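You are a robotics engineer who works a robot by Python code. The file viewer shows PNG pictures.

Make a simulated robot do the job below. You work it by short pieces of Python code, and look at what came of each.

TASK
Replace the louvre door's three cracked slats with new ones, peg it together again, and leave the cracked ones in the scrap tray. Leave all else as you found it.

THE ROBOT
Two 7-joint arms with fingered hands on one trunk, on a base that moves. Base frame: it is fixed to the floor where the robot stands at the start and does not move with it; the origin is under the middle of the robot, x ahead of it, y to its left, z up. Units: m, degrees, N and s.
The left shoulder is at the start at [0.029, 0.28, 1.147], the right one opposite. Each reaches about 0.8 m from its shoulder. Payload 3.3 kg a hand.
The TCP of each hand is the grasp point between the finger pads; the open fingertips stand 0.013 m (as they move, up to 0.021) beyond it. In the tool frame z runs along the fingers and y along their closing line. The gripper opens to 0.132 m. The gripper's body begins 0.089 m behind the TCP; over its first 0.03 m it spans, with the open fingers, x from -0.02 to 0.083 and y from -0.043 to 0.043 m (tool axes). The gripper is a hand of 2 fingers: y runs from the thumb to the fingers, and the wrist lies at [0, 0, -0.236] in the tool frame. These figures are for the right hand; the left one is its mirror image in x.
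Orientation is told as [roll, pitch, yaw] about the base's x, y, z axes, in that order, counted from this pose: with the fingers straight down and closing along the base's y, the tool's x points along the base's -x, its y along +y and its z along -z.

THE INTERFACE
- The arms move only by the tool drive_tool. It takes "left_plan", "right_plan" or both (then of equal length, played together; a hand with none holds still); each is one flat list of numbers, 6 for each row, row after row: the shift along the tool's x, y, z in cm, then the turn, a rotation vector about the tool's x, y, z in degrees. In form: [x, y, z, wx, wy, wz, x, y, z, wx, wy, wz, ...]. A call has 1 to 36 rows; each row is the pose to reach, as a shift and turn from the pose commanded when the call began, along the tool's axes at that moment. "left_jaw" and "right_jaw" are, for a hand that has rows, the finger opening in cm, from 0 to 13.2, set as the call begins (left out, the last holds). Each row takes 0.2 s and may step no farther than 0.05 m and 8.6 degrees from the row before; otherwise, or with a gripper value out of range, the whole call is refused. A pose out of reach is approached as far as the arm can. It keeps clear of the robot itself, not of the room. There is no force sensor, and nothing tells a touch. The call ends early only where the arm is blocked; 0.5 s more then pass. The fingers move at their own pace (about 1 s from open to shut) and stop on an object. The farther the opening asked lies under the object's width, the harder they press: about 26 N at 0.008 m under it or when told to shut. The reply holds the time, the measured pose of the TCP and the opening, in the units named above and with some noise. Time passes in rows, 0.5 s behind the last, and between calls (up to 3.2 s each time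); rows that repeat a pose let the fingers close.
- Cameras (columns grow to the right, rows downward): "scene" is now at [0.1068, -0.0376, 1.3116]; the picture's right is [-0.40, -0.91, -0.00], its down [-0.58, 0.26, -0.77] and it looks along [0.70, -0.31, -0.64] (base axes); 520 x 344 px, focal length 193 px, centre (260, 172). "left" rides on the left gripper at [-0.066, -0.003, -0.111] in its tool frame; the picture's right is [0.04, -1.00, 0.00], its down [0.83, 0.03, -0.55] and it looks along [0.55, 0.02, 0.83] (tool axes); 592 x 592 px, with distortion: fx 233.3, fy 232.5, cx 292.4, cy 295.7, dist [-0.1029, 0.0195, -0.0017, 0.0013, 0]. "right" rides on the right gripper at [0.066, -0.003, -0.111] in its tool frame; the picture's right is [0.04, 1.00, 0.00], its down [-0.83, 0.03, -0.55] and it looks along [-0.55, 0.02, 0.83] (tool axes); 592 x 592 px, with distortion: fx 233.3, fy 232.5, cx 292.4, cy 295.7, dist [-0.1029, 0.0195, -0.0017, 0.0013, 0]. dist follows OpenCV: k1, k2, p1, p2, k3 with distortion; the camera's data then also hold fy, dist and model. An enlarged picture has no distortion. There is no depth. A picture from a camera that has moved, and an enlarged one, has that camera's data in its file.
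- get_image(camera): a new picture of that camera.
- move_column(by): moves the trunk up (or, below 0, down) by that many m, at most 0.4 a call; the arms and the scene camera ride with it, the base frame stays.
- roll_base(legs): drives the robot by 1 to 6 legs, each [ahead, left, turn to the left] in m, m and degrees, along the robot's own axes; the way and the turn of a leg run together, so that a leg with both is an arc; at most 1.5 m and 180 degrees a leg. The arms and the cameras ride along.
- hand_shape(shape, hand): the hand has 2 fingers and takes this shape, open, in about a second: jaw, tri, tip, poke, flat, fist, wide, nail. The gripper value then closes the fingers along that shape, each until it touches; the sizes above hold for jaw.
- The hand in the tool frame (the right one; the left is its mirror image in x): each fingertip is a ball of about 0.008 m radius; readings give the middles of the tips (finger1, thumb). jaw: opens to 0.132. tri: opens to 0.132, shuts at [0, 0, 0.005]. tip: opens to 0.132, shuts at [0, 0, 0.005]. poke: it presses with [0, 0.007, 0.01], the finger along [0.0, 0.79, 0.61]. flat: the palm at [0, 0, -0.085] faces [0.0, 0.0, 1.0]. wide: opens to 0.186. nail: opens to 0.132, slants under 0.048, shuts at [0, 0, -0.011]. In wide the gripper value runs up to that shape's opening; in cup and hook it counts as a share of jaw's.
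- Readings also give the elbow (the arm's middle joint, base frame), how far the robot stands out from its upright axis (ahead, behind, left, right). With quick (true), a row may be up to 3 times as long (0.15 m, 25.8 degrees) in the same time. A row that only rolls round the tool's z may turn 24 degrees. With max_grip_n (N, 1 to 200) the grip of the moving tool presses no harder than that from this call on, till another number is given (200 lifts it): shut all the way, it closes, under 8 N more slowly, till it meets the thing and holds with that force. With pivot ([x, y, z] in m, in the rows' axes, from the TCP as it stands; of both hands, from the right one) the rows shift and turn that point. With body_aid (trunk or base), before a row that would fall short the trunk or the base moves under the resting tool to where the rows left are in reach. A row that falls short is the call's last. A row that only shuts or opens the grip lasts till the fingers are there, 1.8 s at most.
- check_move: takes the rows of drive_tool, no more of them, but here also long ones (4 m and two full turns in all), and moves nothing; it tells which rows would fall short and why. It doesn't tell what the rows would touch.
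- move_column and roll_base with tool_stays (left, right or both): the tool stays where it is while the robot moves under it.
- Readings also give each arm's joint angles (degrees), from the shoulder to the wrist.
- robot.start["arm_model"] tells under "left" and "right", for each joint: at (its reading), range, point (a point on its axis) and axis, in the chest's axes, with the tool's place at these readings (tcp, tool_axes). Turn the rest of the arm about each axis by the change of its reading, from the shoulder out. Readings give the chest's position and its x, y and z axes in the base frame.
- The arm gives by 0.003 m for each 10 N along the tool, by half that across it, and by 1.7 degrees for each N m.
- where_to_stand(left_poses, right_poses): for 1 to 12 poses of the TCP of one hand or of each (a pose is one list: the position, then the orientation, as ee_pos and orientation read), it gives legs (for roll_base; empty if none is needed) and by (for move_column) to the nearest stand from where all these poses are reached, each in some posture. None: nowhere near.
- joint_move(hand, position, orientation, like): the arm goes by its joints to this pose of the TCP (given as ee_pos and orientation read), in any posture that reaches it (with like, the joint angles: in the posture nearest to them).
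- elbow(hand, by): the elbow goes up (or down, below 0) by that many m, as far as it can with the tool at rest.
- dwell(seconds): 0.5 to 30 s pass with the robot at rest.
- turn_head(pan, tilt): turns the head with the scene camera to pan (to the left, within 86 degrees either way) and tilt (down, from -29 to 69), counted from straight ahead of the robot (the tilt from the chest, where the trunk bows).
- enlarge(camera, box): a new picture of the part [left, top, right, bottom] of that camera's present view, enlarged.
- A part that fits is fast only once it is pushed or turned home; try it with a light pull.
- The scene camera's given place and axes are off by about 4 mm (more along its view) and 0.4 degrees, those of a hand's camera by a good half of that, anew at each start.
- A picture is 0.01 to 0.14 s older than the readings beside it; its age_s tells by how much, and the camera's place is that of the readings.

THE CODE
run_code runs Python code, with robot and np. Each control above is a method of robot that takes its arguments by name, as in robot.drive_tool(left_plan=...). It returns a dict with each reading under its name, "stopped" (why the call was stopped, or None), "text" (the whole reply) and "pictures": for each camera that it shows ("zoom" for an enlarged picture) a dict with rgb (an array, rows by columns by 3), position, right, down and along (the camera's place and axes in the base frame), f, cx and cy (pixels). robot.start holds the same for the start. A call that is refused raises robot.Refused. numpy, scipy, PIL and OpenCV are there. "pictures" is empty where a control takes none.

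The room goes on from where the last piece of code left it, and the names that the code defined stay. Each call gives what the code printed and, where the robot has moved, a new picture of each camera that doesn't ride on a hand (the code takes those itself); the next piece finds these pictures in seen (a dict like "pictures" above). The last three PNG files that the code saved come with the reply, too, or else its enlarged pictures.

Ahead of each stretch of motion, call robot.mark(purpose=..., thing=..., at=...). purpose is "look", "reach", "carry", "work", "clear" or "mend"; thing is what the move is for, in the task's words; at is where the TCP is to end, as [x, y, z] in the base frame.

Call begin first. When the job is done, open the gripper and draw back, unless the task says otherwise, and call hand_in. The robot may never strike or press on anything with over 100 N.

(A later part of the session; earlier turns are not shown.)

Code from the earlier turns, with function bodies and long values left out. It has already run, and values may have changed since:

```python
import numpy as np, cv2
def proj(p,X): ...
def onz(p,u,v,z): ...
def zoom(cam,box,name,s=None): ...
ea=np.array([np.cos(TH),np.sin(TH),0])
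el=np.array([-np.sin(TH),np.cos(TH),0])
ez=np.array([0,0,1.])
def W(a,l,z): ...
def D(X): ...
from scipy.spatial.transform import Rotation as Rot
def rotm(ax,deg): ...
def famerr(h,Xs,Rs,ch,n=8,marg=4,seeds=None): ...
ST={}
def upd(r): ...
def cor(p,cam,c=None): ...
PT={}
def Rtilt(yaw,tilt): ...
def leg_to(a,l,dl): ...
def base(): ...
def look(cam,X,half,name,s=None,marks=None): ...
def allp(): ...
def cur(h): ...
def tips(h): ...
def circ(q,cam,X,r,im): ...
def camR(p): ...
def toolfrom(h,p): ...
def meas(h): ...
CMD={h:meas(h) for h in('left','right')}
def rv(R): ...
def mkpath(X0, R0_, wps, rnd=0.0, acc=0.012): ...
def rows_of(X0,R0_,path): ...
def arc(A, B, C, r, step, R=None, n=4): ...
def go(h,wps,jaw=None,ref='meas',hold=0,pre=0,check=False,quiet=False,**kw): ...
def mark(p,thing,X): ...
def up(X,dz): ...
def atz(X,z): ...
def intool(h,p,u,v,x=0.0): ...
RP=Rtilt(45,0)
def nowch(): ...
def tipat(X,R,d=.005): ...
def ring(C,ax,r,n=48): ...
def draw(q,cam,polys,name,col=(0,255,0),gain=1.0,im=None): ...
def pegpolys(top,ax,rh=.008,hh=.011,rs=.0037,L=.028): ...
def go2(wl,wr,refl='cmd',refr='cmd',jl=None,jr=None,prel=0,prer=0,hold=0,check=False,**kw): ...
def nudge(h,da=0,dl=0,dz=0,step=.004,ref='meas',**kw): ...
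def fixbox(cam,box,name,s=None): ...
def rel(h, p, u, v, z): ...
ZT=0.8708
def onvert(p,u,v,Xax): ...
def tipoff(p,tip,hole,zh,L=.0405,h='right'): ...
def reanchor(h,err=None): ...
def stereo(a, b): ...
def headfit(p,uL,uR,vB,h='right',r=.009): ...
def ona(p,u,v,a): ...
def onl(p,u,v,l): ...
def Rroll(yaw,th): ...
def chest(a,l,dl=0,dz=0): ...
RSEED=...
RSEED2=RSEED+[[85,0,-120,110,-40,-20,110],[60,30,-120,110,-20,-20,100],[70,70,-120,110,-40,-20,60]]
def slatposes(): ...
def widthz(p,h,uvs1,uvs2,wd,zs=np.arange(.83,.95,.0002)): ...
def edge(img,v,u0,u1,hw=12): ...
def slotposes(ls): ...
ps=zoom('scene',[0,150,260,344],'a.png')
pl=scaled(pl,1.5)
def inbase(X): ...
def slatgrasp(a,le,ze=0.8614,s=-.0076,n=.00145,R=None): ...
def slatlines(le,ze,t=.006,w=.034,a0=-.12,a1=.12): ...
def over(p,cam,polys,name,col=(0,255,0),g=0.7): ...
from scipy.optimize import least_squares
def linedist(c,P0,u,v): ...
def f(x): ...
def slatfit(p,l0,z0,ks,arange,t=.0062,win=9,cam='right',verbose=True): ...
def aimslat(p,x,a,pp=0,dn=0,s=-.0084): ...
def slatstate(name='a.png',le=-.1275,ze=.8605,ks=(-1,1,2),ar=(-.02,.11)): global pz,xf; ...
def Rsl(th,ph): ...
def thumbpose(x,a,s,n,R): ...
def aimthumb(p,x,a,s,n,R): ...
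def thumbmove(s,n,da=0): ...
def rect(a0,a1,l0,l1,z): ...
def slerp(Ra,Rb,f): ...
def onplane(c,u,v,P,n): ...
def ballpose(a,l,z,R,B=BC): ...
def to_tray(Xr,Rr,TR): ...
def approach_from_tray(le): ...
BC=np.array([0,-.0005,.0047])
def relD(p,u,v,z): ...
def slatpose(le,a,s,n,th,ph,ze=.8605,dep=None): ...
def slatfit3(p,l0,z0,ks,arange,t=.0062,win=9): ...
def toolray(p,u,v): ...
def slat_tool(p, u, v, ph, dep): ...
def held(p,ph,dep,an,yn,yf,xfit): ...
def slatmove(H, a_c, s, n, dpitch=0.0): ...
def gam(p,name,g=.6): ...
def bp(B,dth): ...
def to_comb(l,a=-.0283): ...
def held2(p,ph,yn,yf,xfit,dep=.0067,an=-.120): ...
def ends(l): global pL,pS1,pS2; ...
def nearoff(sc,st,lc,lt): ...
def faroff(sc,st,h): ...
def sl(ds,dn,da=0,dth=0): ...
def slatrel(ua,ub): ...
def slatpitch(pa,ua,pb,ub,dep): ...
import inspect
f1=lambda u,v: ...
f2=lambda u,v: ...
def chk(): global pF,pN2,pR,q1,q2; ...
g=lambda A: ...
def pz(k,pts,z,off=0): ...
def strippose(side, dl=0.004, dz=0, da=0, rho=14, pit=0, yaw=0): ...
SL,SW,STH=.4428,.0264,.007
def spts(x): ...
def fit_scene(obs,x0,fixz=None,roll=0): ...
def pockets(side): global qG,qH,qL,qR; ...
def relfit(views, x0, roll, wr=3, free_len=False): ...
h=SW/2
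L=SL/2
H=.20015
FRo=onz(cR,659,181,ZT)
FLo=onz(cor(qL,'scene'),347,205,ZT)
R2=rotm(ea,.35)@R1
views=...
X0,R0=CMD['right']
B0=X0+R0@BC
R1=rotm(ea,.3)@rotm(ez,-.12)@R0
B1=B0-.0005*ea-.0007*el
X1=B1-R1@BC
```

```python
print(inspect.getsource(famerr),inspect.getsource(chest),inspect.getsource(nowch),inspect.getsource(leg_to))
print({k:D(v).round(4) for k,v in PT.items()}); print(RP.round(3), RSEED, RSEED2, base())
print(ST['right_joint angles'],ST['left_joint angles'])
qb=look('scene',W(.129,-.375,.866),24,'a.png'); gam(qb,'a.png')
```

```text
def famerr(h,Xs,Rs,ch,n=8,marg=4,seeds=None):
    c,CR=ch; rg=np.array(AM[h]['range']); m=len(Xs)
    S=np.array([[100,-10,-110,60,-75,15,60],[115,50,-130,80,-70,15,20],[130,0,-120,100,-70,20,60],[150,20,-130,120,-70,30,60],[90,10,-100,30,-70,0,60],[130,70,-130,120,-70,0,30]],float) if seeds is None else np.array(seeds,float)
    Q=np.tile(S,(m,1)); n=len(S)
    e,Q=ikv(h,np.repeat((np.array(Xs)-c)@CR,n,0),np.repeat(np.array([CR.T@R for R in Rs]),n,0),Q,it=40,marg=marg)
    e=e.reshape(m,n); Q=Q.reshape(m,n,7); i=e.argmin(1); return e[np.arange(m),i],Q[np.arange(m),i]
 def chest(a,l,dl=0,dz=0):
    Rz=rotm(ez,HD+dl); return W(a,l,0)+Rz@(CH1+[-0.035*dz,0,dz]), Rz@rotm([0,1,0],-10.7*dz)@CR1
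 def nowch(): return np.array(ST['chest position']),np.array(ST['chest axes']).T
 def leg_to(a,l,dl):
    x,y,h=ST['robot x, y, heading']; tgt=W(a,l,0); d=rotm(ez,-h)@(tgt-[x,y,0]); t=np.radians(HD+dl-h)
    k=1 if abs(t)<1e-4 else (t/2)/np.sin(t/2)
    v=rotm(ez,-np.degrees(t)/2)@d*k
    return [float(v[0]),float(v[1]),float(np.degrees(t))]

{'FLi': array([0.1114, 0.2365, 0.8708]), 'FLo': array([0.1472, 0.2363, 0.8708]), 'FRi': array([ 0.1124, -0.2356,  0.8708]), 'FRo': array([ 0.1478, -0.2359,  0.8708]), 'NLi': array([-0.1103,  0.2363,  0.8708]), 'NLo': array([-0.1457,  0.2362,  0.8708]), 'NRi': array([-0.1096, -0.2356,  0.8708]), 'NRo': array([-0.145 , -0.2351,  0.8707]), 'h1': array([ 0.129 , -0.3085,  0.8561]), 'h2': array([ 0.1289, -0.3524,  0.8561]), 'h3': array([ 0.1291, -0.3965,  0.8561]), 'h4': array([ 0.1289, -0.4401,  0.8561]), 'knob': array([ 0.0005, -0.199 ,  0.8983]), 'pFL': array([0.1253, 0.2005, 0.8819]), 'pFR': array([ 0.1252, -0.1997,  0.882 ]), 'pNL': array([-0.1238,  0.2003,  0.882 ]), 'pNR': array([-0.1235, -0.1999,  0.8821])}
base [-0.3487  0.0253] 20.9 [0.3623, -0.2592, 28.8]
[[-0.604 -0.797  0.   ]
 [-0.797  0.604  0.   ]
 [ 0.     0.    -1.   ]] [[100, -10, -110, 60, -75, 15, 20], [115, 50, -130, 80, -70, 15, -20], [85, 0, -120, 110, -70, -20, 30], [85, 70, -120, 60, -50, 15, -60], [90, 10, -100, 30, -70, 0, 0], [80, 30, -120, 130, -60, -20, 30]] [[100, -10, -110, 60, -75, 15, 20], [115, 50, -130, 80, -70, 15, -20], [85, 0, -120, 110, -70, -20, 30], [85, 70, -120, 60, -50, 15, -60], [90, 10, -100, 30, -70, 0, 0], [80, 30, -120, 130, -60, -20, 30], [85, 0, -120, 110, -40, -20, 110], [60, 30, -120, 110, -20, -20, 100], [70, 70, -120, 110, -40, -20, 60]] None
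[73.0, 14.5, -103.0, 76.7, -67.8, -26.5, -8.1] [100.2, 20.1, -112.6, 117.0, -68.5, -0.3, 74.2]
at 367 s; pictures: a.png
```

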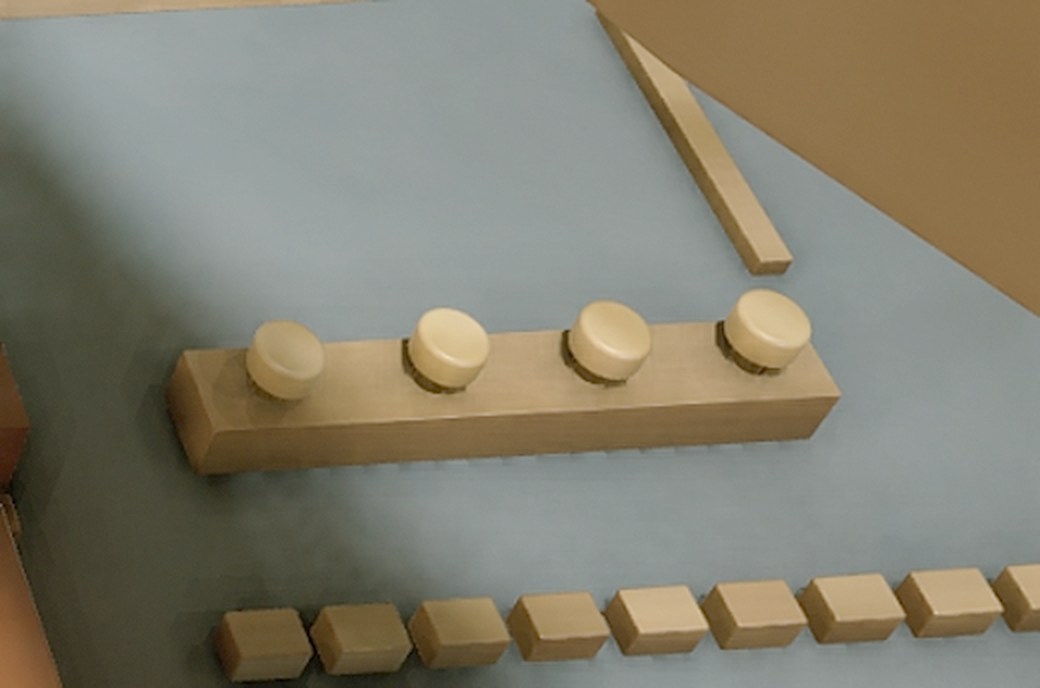

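```python
print(nowch()[0],chest(-.3487,.0253,20.9,0)[0],chest(-.3487,.0253,20.9,.2)[0])
names=['h1','h2','h3','h4','pFL','pNL','pFR','pNR']
def test(ch,yaw=45):
    R=Rtilt(yaw,0); Xs=[];Rs=[]
    for k in names:
        for z in ((.870,.915) if k[0]=='h' else (.880,.925)): Xs.append(atz(PT[k],z)); Rs.append(R)
    e,Qq=famerr('right',Xs,Rs,ch,seeds=RSEED2); e=e.reshape(-1,2)
    return ' '.join(f'{k}:{a*1e3:.0f}/{b*1e3:.0f}' for k,(a,b) in zip(names,e))
print('now',test(nowch()))
for a,l,dl in ((-.349,.025,20.9),(-.35,.16,24.5),(-.35,.12,24.5),(-.35,.10,28)):
    for dz in (0,.03,.06):
        print(a,l,dl,dz,test(chest(a,l,dl,dz)))
```

```text
[ 0.3647 -0.2587  1.3457] [ 0.3708 -0.2602  1.3439] [ 0.3646 -0.2635  1.5439]
now h1:0/0 h2:0/0 h3:0/0 h4:0/0 pFL:49/41 pNL:24/24 pFR:0/0 pNR:0/24
-0.349 0.025 20.9 0 h1:0/0 h2:0/0 h3:0/0 h4:0/0 pFL:47/40 pNL:25/26 pFR:0/0 pNR:0/28
-0.349 0.025 20.9 0.03 h1:0/0 h2:0/0 h3:0/0 h4:0/0 pFL:54/45 pNL:36/25 pFR:0/0 pNR:0/6
-0.349 0.025 20.9 0.06 h1:0/0 h2:0/0 h3:0/0 h4:0/0 pFL:62/51 pNL:21/34 pFR:0/0 pNR:0/0
-0.35 0.16 24.5 0 h1:0/0 h2:0/0 h3:0/0 h4:0/0 pFL:0/0 pNL:0/0 pFR:0/0 pNR:0/11
-0.35 0.16 24.5 0.03 h1:0/0 h2:0/0 h3:0/0 h4:0/0 pFL:0/0 pNL:0/0 pFR:0/0 pNR:0/0
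-0.35 0.16 24.5 0.06 h1:0/0 h2:0/0 h3:0/0 h4:15/0 pFL:0/0 pNL:0/0 pFR:0/0 pNR:0/0
-0.35 0.12 24.5 0 h1:0/0 h2:0/0 h3:0/0 h4:0/0 pFL:0/0 pNL:0/0 pFR:0/0 pNR:0/25
-0.35 0.12 24.5 0.03 h1:0/0 h2:0/0 h3:0/0 h4:0/0 pFL:0/0 pNL:0/0 pFR:0/0 pNR:0/3
-0.35 0.12 24.5 0.06 h1:0/0 h2:0/0 h3:0/0 h4:0/0 pFL:13/0 pNL:0/0 pFR:0/0 pNR:0/0
-0.35 0.1 28 0 h1:0/0 h2:0/0 h3:0/0 h4:0/0 pFL:0/0 pNL:0/0 pFR:0/0 pNR:0/33
-0.35 0.1 28 0.03 h1:0/0 h2:0/0 h3:0/0 h4:0/0 pFL:0/0 pNL:0/0 pFR:0/0 pNR:0/11
-0.35 0.1 28 0.06 h1:0/0 h2:0/0 h3:0/0 h4:0/0 pFL:9/0 pNL:0/0 pFR:0/0 pNR:0/0
at 367 s; pictures: none, as the robot has not moved
```

```python
X0,R0=CMD['right']
mark('clear','cover strip',up(X0,.045))
r=upd(robot.move_column(by=.045)); print(r['stopped'])
for hh in ('left','right'): CMD[hh]=meas(hh); print(hh,D(CMD[hh][0]))
print(test(nowch()))
X0,R0=CMD['right']
G4=atz(PT['h4'],.8715)
wpA=[(X0+.012*ez-.04*el,R0,.025),(W(.127,-.2,.945),slerp(R0,RP,.6),.045),(W(.129,-.39,.935),RP,.045),(up(G4,.042),RP,.025),(up(G4,.028),RP,.012)]
go('right',wpA,ref='cmd',check=True)
wpB=[(G4,RP,.02),(up(G4,.05),RP,.03),(W(0,-.34,.925),RP,.04),(W(-.123,-.2,.925),RP,.04),(W(-.123,-.2,.88),RP,.04)]
go('right',wpA+wpB,ref='cmd',check=True)
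```

```text
None
left [-0.1111  0.2924  1.0481]
right [0.1237 0.0079 0.9256]
h1:0/0 h2:0/0 h3:0/0 h4:0/0 pFL:58/48 pNL:19/23 pFR:0/0 pNR:0/0
16 every row is in reach
right fingertips at the last pose, as now bent (base frame): [[0.88, -0.643, 0.894], [0.917, -0.671, 0.894]]
30 every row is in reach
right fingertips at the last pose, as now bent (base frame): [[0.598, -0.438, 0.875], [0.636, -0.467, 0.875]]
at 368 s; pictures: scene
```

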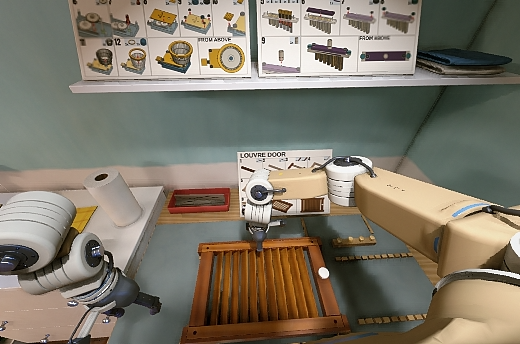

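```python
mark('reach','peg',G4)
r=go('right',wpA,ref='cmd',jaw=3.4,hold=2,max_grip_n=200)
def pegview():
    global pp,ps
    pp=zoom('right',[242,190,362,310],'a.png'); gam(pp,'a.png')
    ps=look('scene',CMD['right'][0]-.015*ez,12,'b.png'); gam(ps,'b.png')
pegview()
```

```text
right at [ 0.1294 -0.4411  0.8981] err mm [ 0.6 -0.9 -1.4] deg [ 0.07  0.03 -0.25] grip 0.0344 q [ 56  70 -92  63 -55   4 -30] t 372.1
at 372 s; pictures: scene, a.png, b.png
```

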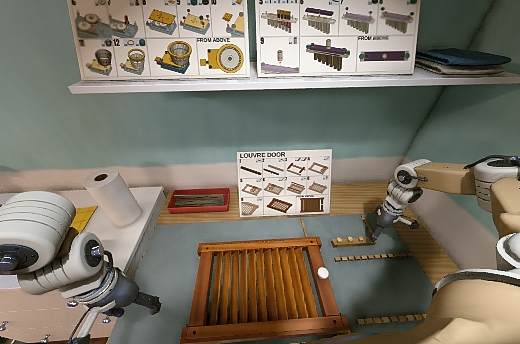

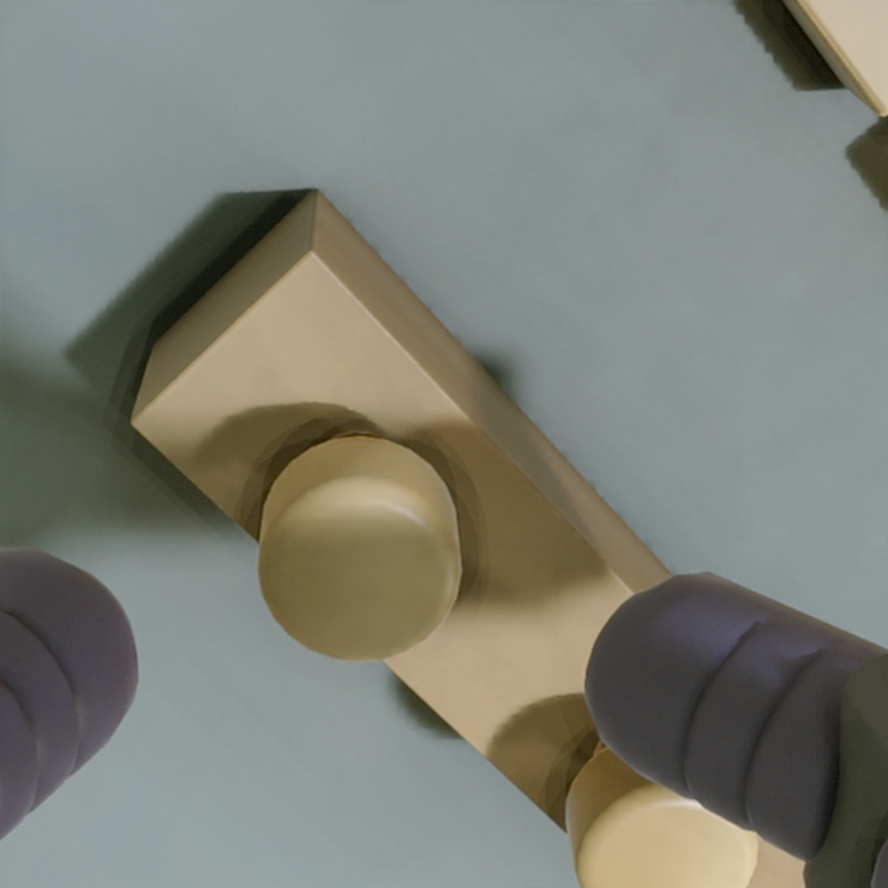

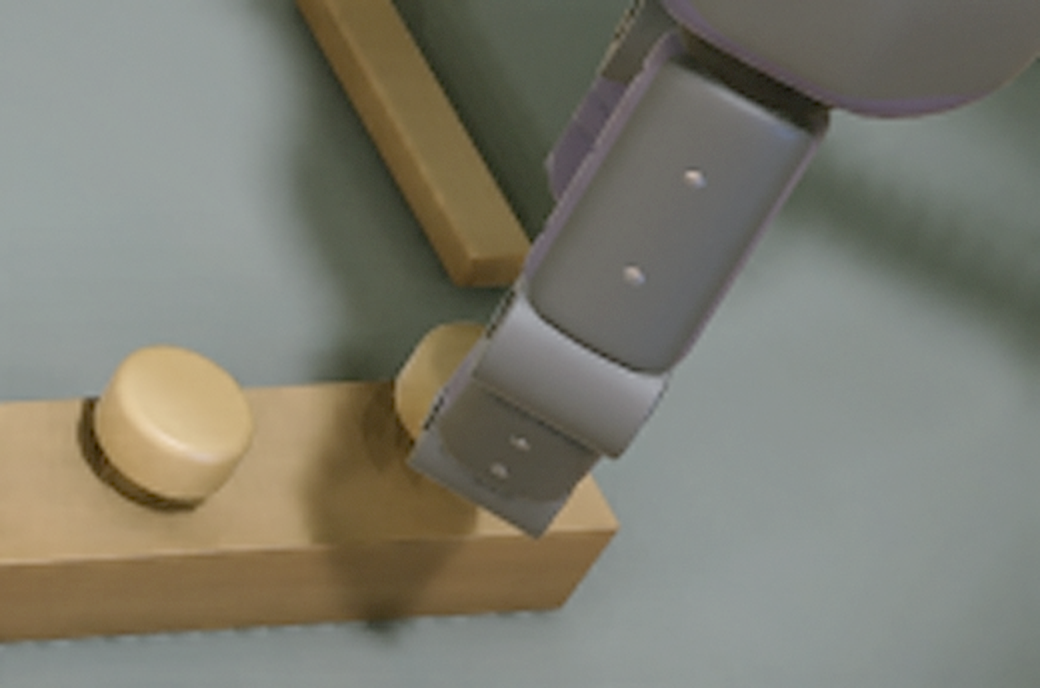

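```python
c=headfit(pp,259,461,660); print(c.round(2))
X,R=toolfrom('right',pp); print(D(X+R@c*1e-3))
def headz(p,uL,uR,vB,z,r=.009):
    X,R=toolfrom('right',p); pc=cor(p,'right')
    def f(c):
        C=X+R@np.array([c[0],c[1],0])*1e-3; uv=proj(pc,ring(atz(C,z),ez,r,360)); return [uv[:,0].min()-uL,uv[:,0].max()-uR,uv[:,1].max()-vB]
    s=least_squares(f,[0,0]); return s.x.round(2),s.fun.round(1),round((X[2]-z)*1e3,1)
for z in (.870,.872,.874): print(z,headz(pp,259,461,660,z))
print('tips',intool('right',pp,138,660).round(1),intool('right',pp,585,680).round(1))
# block corners for height
for z in (.854,.856,.858):
    a_,b_=[rel('right',pp,u,v,z) for u,v in ((132,421),(312,250))]; print(z,a_.round(1),b_.round(1))
```

```text
[-3.2   0.19 27.12]
[ 0.1316 -0.4387  0.871 ]
0.87 (array([-3.8 ,  0.24]), array([ 0.8, -0.8, -0.1]), np.float64(28.1))
0.872 (array([-2.68,  0.2 ]), array([-0.8,  0.8,  0.1]), np.float64(26.1))
0.874 (array([-1.56,  0.17]), array([-2.3,  2.3,  0.2]), np.float64(24.1))
tips [  0.  -16.8   4.4] [ 0.  17.5  3.8]
0.854 [ 13.  -17.8 -44.1] [-10.7 -17.7 -44.1]
0.856 [ 12.3 -18.2 -42.1] [-11.2 -18.1 -42.1]
0.858 [ 11.5 -18.5 -40.1] [-11.6 -18.5 -40.1]
at 372 s; pictures: none, as the robot has not moved
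```

```python
X0,_=CMD['right']
G4=X0+RP@np.array([-.0022,0,0])-.0255*ez
mark('reach','peg',G4)
r=go('right',[(up(G4,.015),RP,.012),(G4,RP,.007)],ref='cmd',hold=1)
pegview()
```

```text
right at [ 0.1273 -0.4393  0.8731] err mm [-3.1 -0.7 -0.9] deg [ 0.01  0.09 -0.14] grip 0.0344 q [ 53  66 -92  57 -51   6 -30] t 373.4
at 373 s; pictures: scene, a.png, b.png
```

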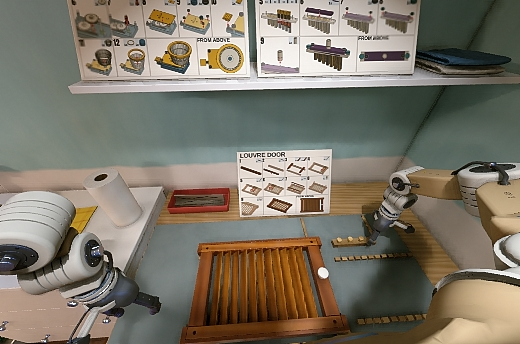

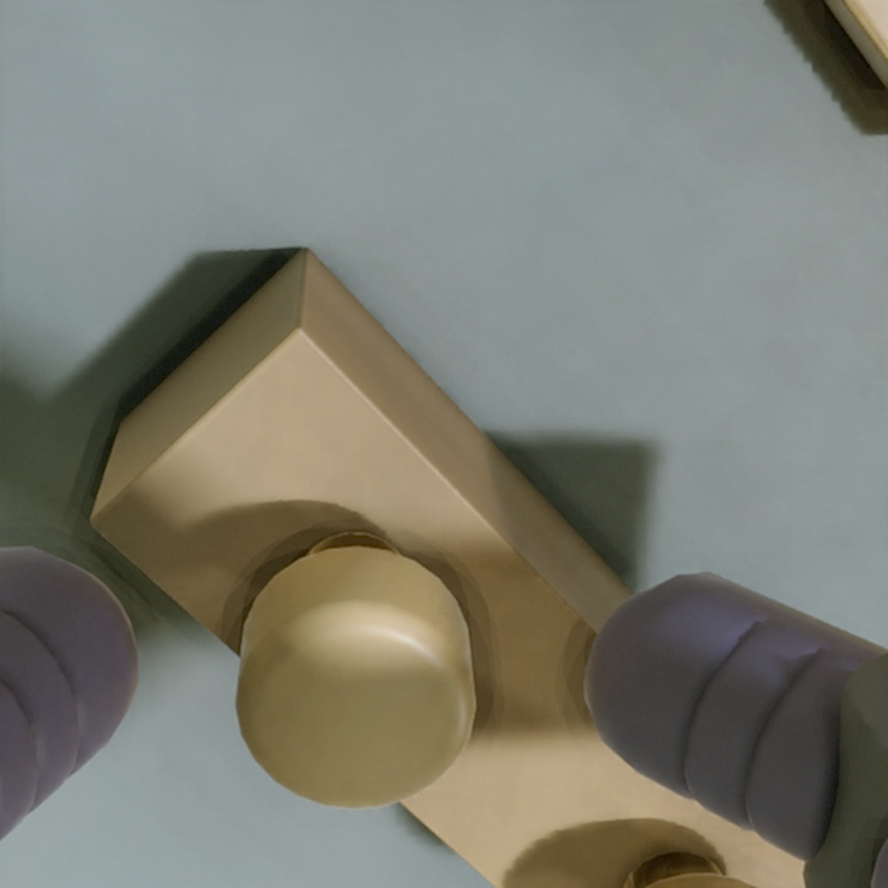

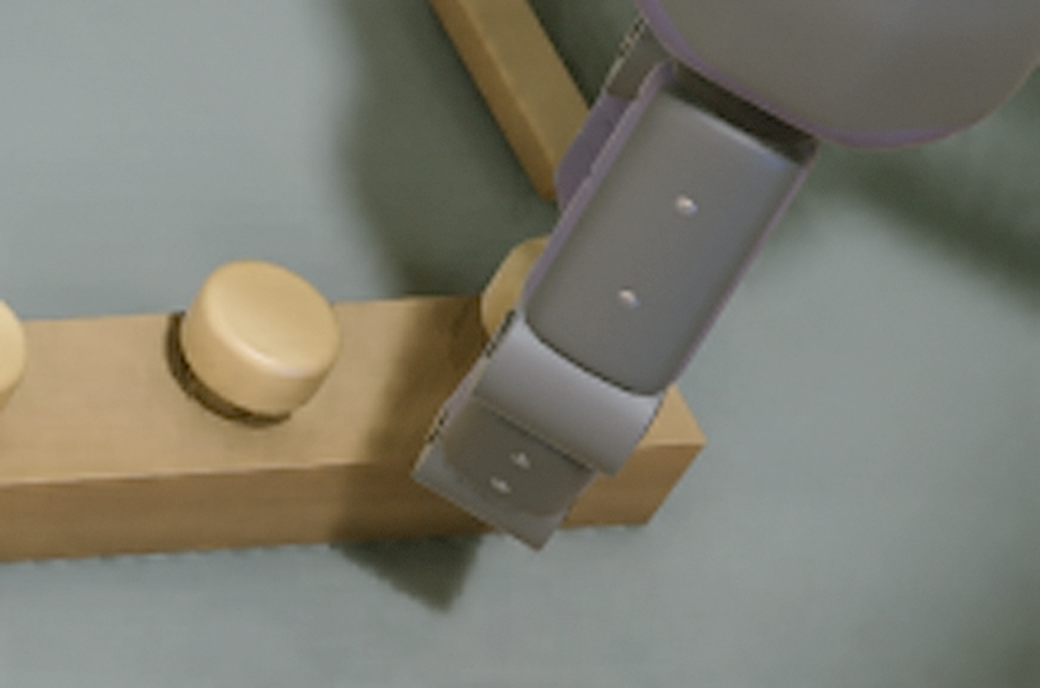

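```python
c=headfit(pp,236,475,808); print(c.round(2))
if abs(c[0]+.5)<1.3 and abs(c[2]-1)<2:
    r=go('right',[],jaw=0,ref='cmd',hold=1,max_grip_n=15)
    mark('carry','peg',W(-.123,-.2,.885))
    r=go('right',[(up(G4,.008),RP,.005),(up(G4,.034),RP,.012)],ref='cmd',hold=1)
    pegview()
```

```text
[-1.41 -0.09  0.5 ]
right at [ 0.1273 -0.4393  0.8732] err mm [-3.1 -0.7 -0.8] deg [-0.    0.08 -0.14] grip 0.0154 q [ 53  66 -92  57 -51   6 -30] t 374.8
right at [ 0.1295 -0.4399  0.9083] err mm [-0.9 -1.3  0.3] deg [ 0.09  0.1  -0.21] grip 0.0153 q [ 57  71 -90  65 -57   4 -30] t 376.4
at 376 s; pictures: scene, a.png, b.png
```

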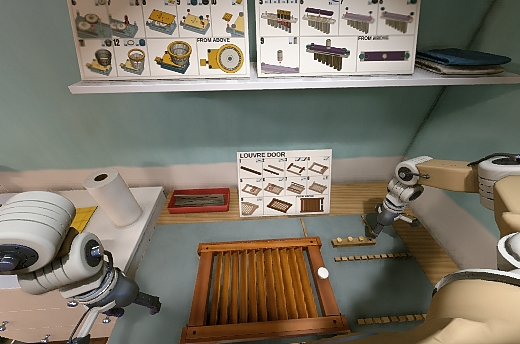

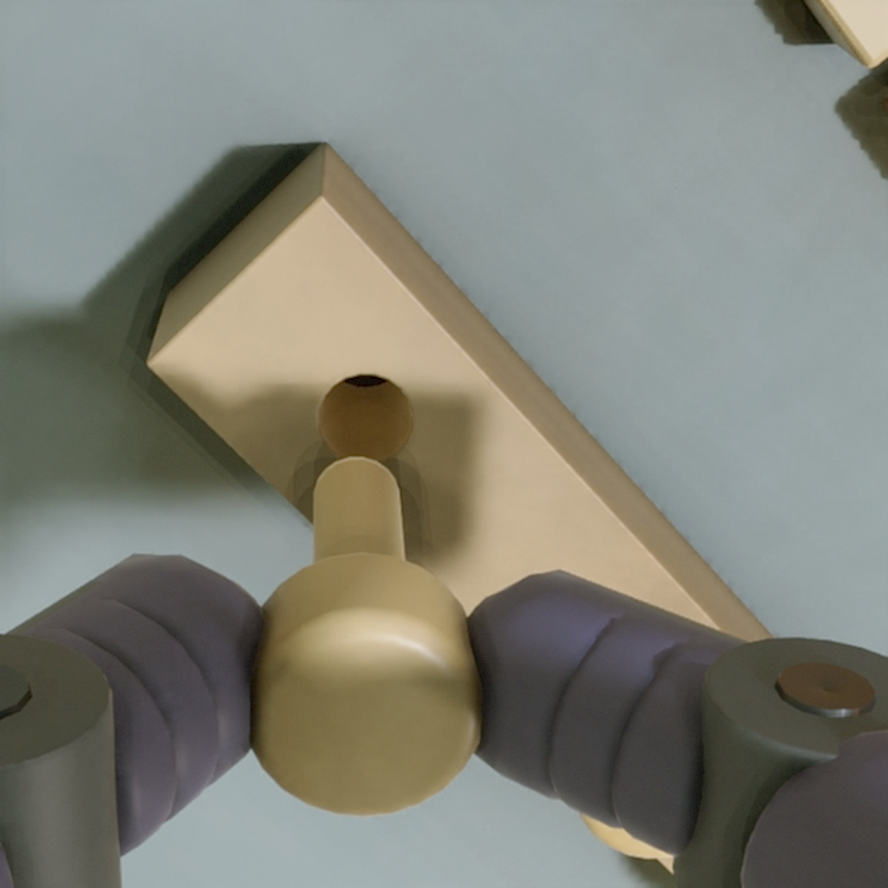

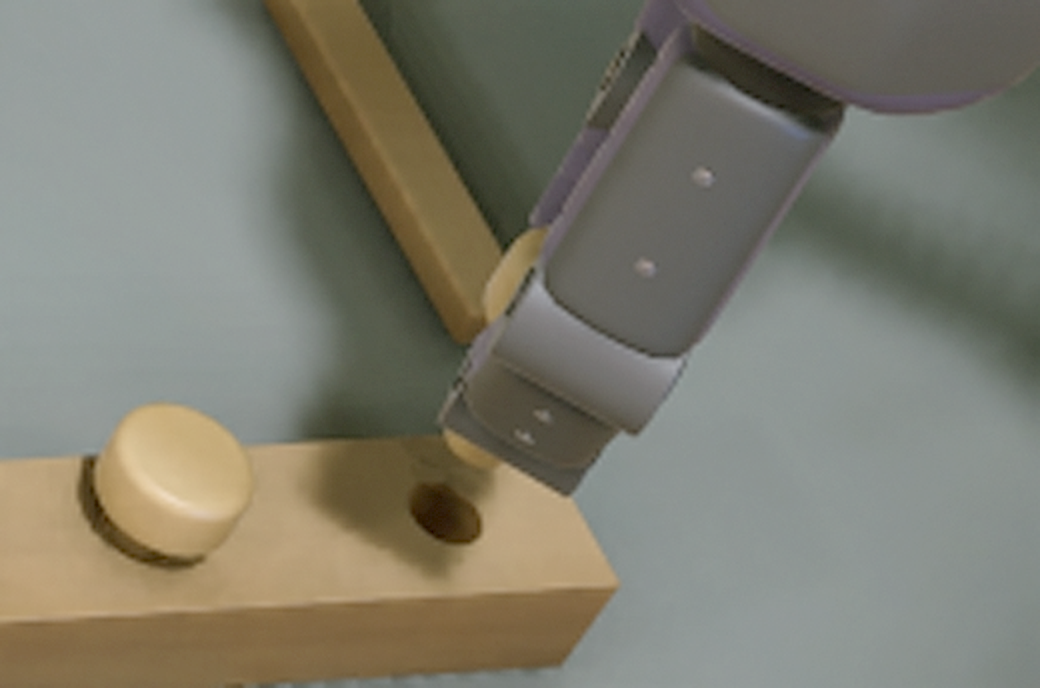

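```python
def pegfit(p,uH,vB,uT,vT,zr=.5,Lr=39.0):
    X,R=toolfrom('right',p); pc=cor(p,'right')
    def geo(c):
        Hc=np.array([c[0],c[1],zr]); d=np.array([c[2]-c[0],c[3]-c[1],0.]); d[2]=np.sqrt(Lr**2-d@d); return Hc,Hc+d,d/Lr
    def f(c):
        Hc,T,d=geo(c)
        a=proj(pc,ring(X+R@Hc*1e-3,R@d,.009,360)); b=proj(pc,ring(X+R@T*1e-3,R@d,.004,360))
        return [(a[:,0].min()+a[:,0].max())/2-uH,a[:,1].max()-vB,(b[:,0].min()+b[:,0].max())/2-uT,b[:,1].min()-vT]
    s=least_squares(f,[0,0,0,0.]); Hc,T,d=geo(s.x)
    b=proj(pc,ring(X+R@T*1e-3,R@d,.004,360))
    print('head',Hc.round(2),'tip',T.round(2),'tilt x,y deg',np.degrees(d[:2]).round(1),'tip width px',(b[:,0].max()-b[:,0].min()).round(1)); return Hc,T,d
Hc,T,d=pegfit(pp,367,815,357,457)
X,R=toolfrom('right',pp)
for z in (.854,.856): print('hole in tool',(R.T@(onz(cor(pp,'right'),366,419,z)-X)*1e3).round(1))
```

```text
head [-2.16  0.82  0.5 ] tip [-1.46 -0.22 39.48] tilt x,y deg [ 1.  -1.5] tip width px 84.5
hole in tool [ 0.4  0.5 54.3]
hole in tool [ 1.2  0.5 52.3]
at 376 s; pictures: none, as the robot has not moved
```

```python
def upright(d,R=RP):
    v=R@d; ax=np.cross(v,-ez); return Rot.from_rotvec(ax/np.linalg.norm(ax)*np.arcsin(np.linalg.norm(ax))).as_matrix()@R
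RU=upright(d); TT=T*1e-3
HO=W(-.1243,-.2003,ZT)
def tp(P): return P-RU@TT
X0,_=CMD['right']
wpB=[(X0+.012*ez+.004*el-.006*ea,RP,.012),(W(.07,-.41,.928),RP,.035),(W(-.07,-.26,.93),RU,.045),(tp(up(HO,.016))+.004*ea-.004*el,RU,.02),(tp(up(HO,.007)),RU,.008)]
go('right',wpB,ref='cmd',check=True)
mark('carry','peg',tp(up(HO,-.02)))
r=go('right',wpB,ref='cmd',hold=2,max_grip_n=15)
print(r['stopped'], [w for w in ('reach','short') if w in r['text']])
def holeview(P,left=False):
    global pp,ps,pl
    pp=zoom('right',[242,190,362,310],'a.png'); gam(pp,'a.png')
    ps=look('scene',up(P,.008),10,'b.png'); gam(ps,'b.png')
    if left: pl=look('left',up(P,.012),left,'c.png'); gam(pl,'c.png')
holeview(HO)
```

```text
15 every row is in reach
right fingertips at the last pose, as now bent (base frame): [[0.603, -0.446, 0.913], [0.627, -0.464, 0.913]]
right at [-0.1264 -0.2019  0.9182] err mm [-1.2  0.6  1. ] deg [-0.12  0.29 -0.28] grip 0.0153 q [  48   55 -101  136  -70  -49   50] t 380.5
None []
at 381 s; pictures: scene, a.png, b.png
```

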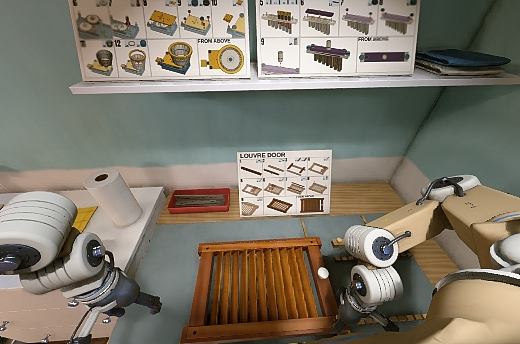

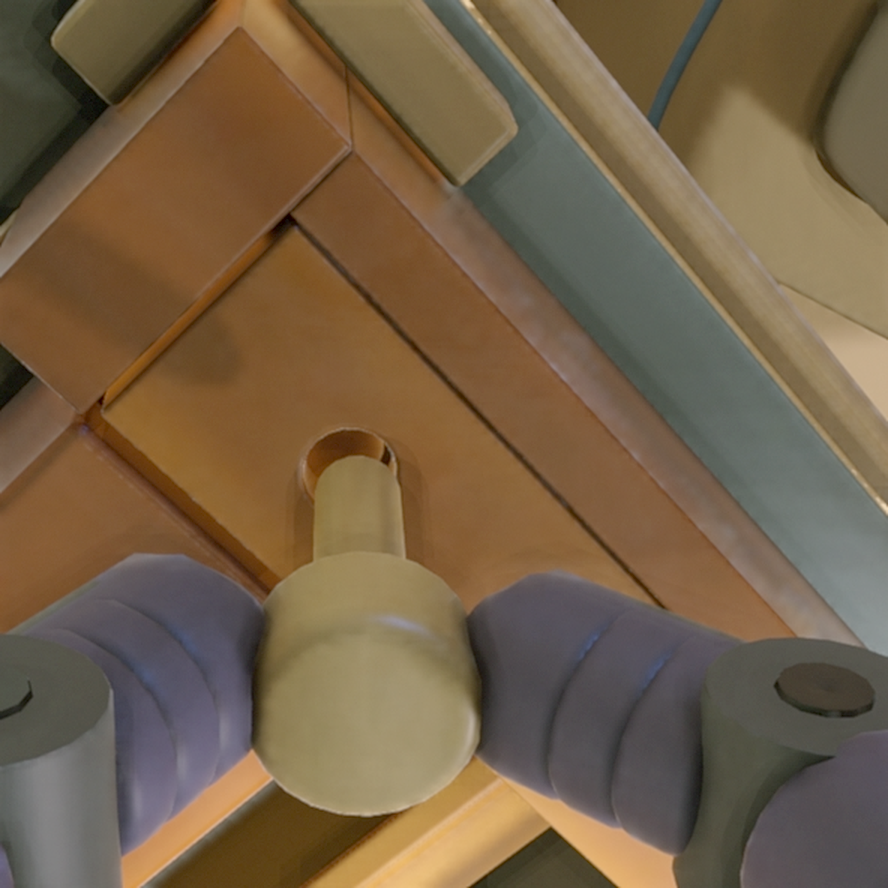

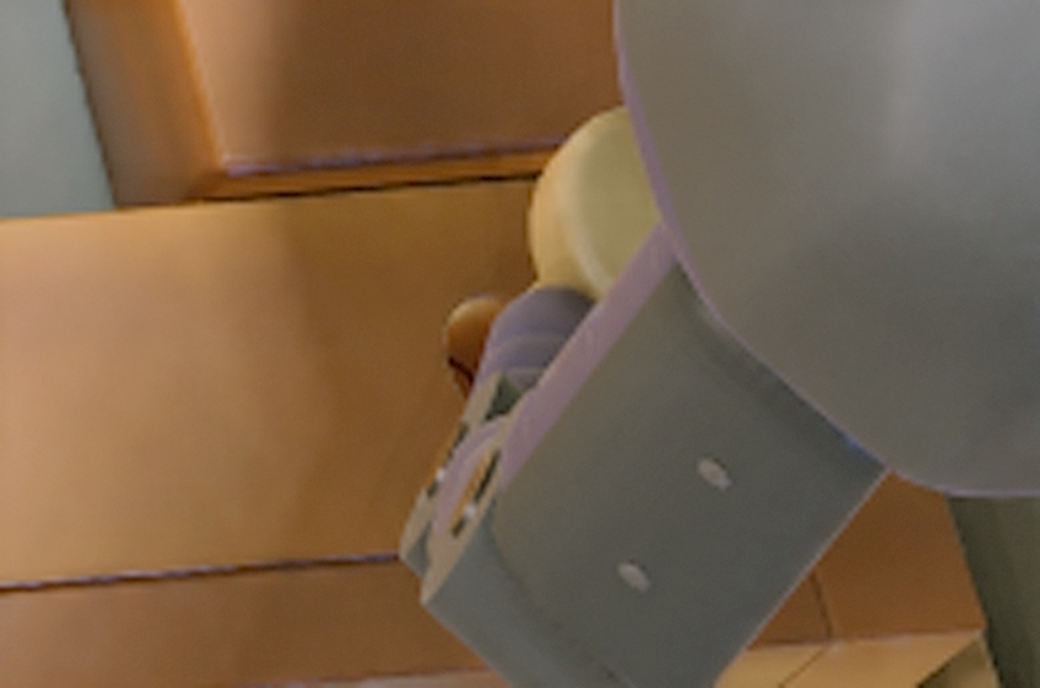

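```python
def holeoff(p,uv,feat=None):
    X,R=toolfrom('right',p); pc=cor(p,'right'); tipW=X+R@TT
    for dz in (-.002,-.001,0,.001,.002):
        o=onz(pc,*uv,ZT+dz); s='dz %.0f hole-tip %s'%(dz*1e3,((D(o)-D(tipW))*1e3).round(2))
        if feat: s+='  '+' '.join(str(((D(onz(pc,*f,ZT+dz))-D(o))[:2]*1e3).round(1)) for f in feat)
        print(s)
holeoff(pp,(349,476),[(240,27),(352,150),(290,213),(80,413)])
```

```text
dz -2 hole-tip [ 2.06  1.35 -9.97]  [-21.8 -36.8] [-21.8 -22.8] [-13.9 -22.6] [ 14.5 -23. ]
dz -1 hole-tip [ 1.77  1.01 -8.97]  [-21.7 -36.6] [-21.7 -22.6] [-13.8 -22.5] [ 14.4 -22.8]
dz 0 hole-tip [ 1.47  0.67 -7.97]  [-21.5 -36.3] [-21.6 -22.5] [-13.7 -22.3] [ 14.3 -22.7]
dz 1 hole-tip [ 1.18  0.33 -6.97]  [-21.4 -36.1] [-21.4 -22.3] [-13.6 -22.2] [ 14.2 -22.5]
dz 2 hole-tip [ 0.88 -0.01 -5.97]  [-21.3 -35.9] [-21.3 -22.2] [-13.5 -22. ] [ 14.1 -22.4]
at 381 s; pictures: none, as the robot has not moved
```

```python
X0,_=CMD['right']; X1=X0+.0015*ea+.0001*el
r=go('right',[(X1-.002*ez,RU,.002),(X1-.012*ez,RU,.004)],ref='cmd',hold=1,max_grip_n=15)
holeview(HO)
```

```text
right at [-0.1246 -0.2021  0.9067] err mm [-0.8  0.2  1.5] deg [-0.13  0.27 -0.41] grip 0.0153 q [  46   56 -101  133  -66  -49   44] t 381.6
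at 382 s; pictures: scene, a.png, b.png
```

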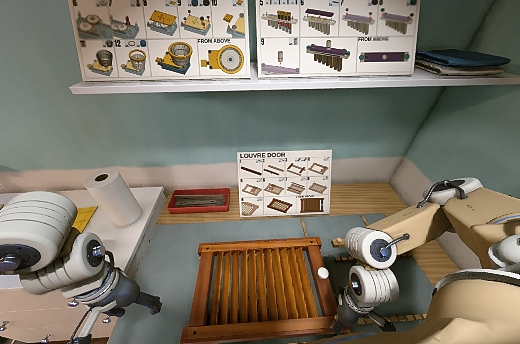

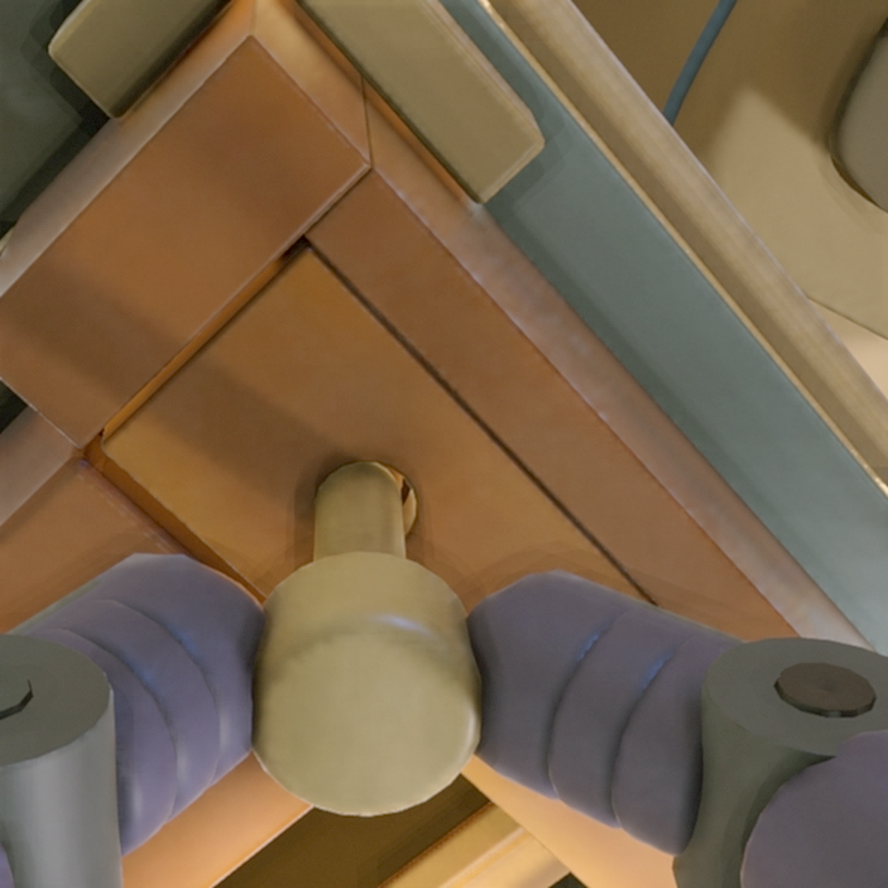

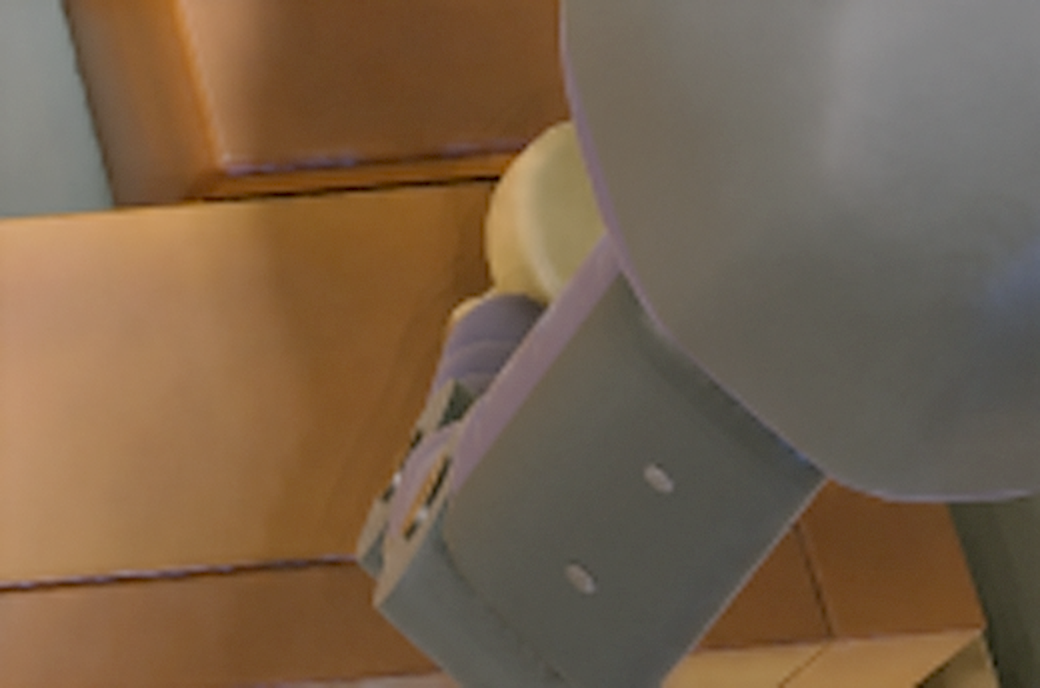

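```python
X0,_=CMD['right']; X2=atz(X0+RP@np.array([0,.0002,0]),.8858)
mark('work','peg',X2)
r=go('right',[(X2,RU,.004)],ref='cmd',hold=1,max_grip_n=15)
holeview(HO)
```

```text
right at [-0.1244 -0.2012  0.8901] err mm [-0.5  1.   4.3] deg [-0.01  0.21 -0.36] grip 0.0152 q [  43   56 -100  130  -60  -50   37] t 383.2
at 383 s; pictures: scene, a.png, b.png
```

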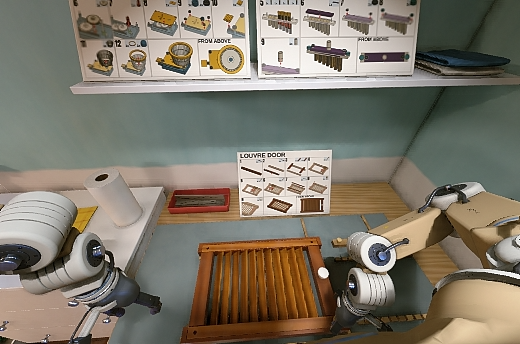

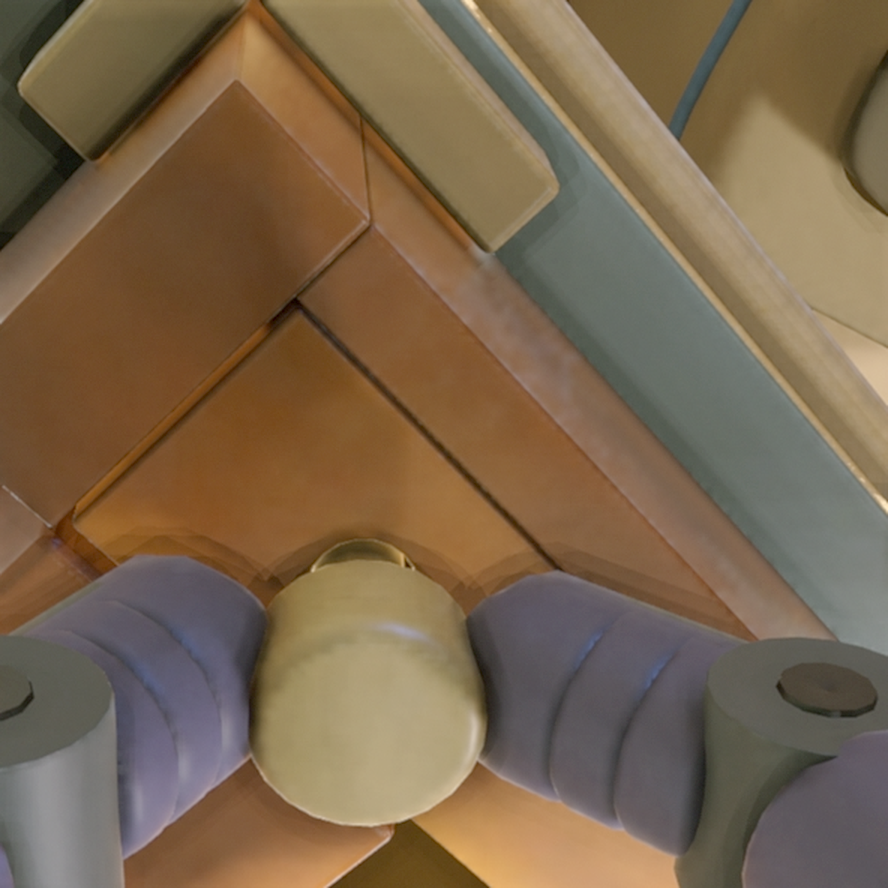

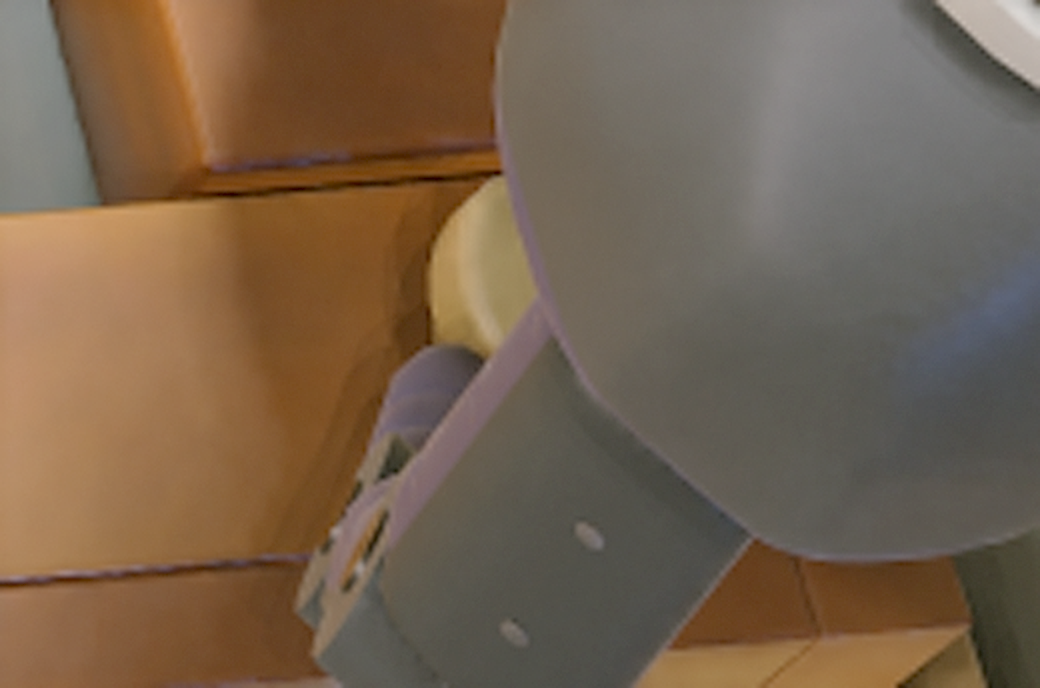

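```python
c0=headfit(pp,250,487,826); print('head in tool',c0.round(2)); X,R=toolfrom('right',pp); print('ring z',D(X+R@c0*1e-3))
XA=atz(X2,.8895)
r=go('right',[(XA,RU,.004)],ref='cmd',quiet=True,max_grip_n=15)
mark('work','peg',atz(X2,.912))
r=go('right',[(atz(X2,.912),RP,.012)],ref='cmd',jaw=2.6,pre=2,hold=1,max_grip_n=200)
holeview(HO)
```

```text
head in tool [-3.2   0.98  0.49]
ring z [-0.1228 -0.1982  0.8897]
right at [-0.1249 -0.2041  0.912 ] err mm [-1. -2. -0.] deg [ 0.02 -0.06 -0.45] grip 0.0264 q [  50   52 -104  135  -72  -50   54] t 385.8
at 386 s; pictures: scene, a.png, b.png
```

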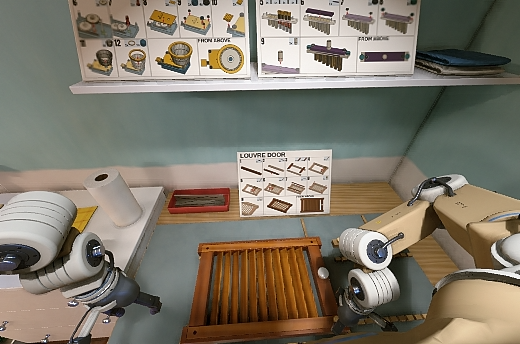

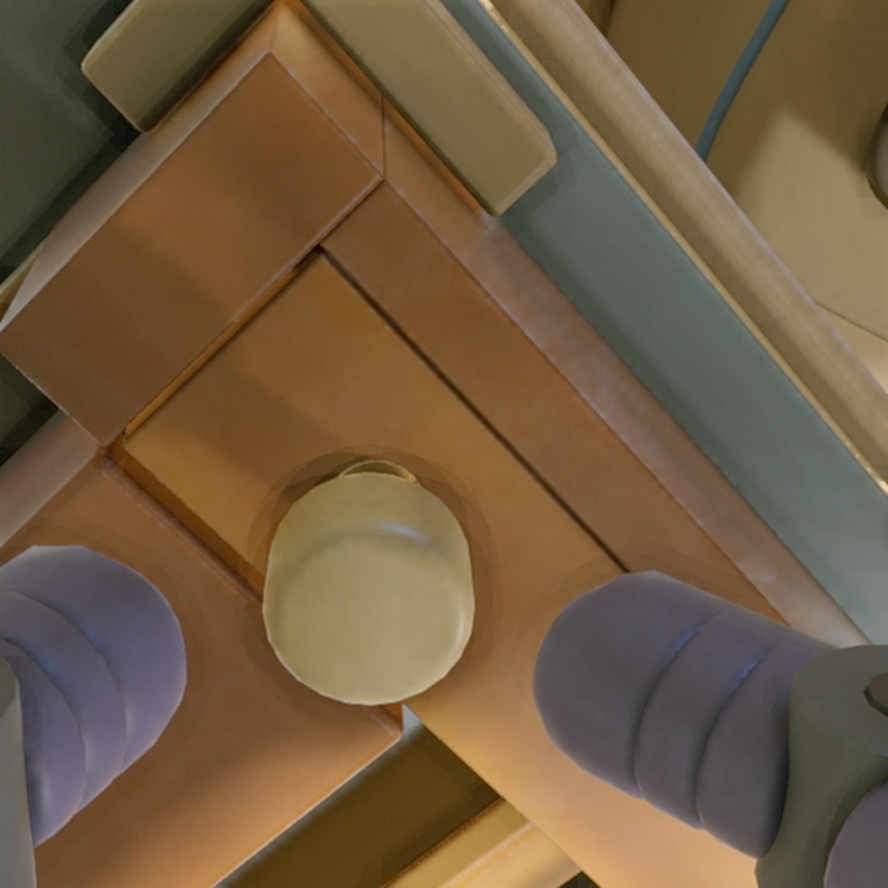

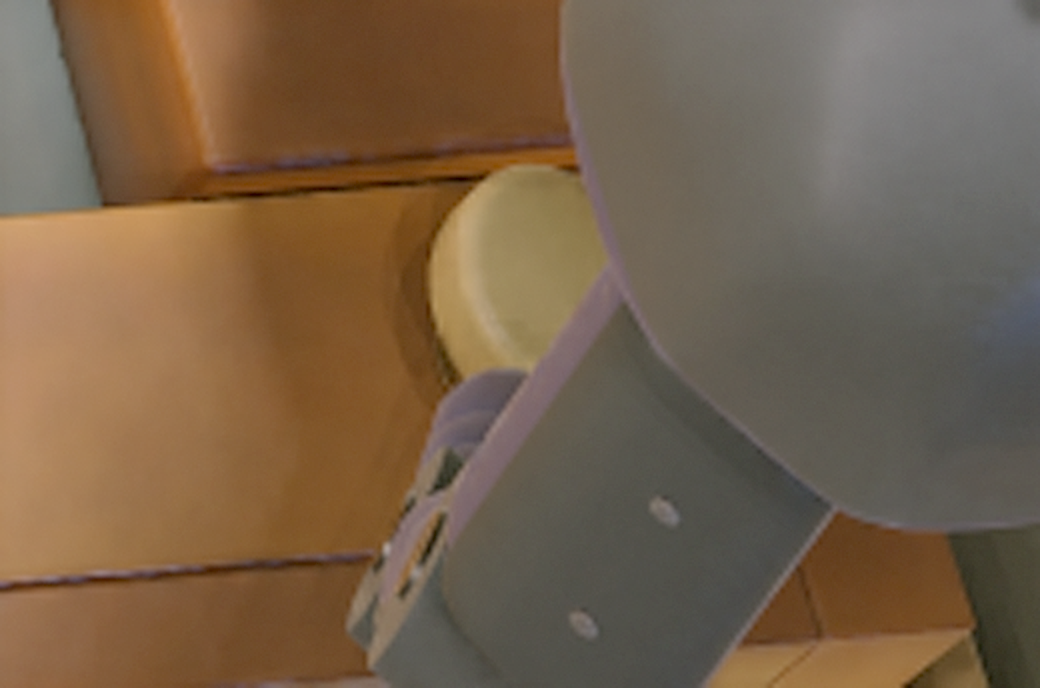

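```python
c1=headfit(pp,263,474,705); print('head in tool',c1.round(2)); X,R=toolfrom('right',pp); print('ring',D(X+R@c1*1e-3), headz(pp,263,474,705,.8897))
cx=headz(pp,263,474,705,.8897)[0]
X0,_=CMD['right']; XP=X0+RP@np.array([cx[0],cx[1]+8.5,0])*1e-3
mark('work','peg',atz(XP,.8956))
r=go('right',[(atz(XP,.9115),RP,.004)],ref='cmd',jaw=0,hold=1,max_grip_n=20)
pq=zoom('right',[242,190,362,310],'c.png'); gam(pq,'c.png')
r=go('right',[(atz(XP,.8880),RP,.003)],ref='cmd',hold=2)
print(r['stopped'])
holeview(HO)
```

```text
head in tool [-3.32  0.95 19.35]
ring [-0.1231 -0.2011  0.8926] (array([-5.08,  1.01]), array([ 2.4, -2.4, -0.2]), np.float64(22.3))
right at [-0.1275 -0.1916  0.9113] err mm [-0.5  0.3 -0.2] deg [-0.01 -0.08 -0.37] grip 0.0002 q [  53   47 -109  134  -72  -50   59] t 387.0
right at [-0.1261 -0.1922  0.8952] err mm [ 0.9 -0.3  7.2] deg [ 0.08 -0.31 -0.37] grip 0.0002 q [  50   49 -108  130  -66  -51   50] t 389.3
None
at 389 s; pictures: scene, c.png, a.png, b.png
```

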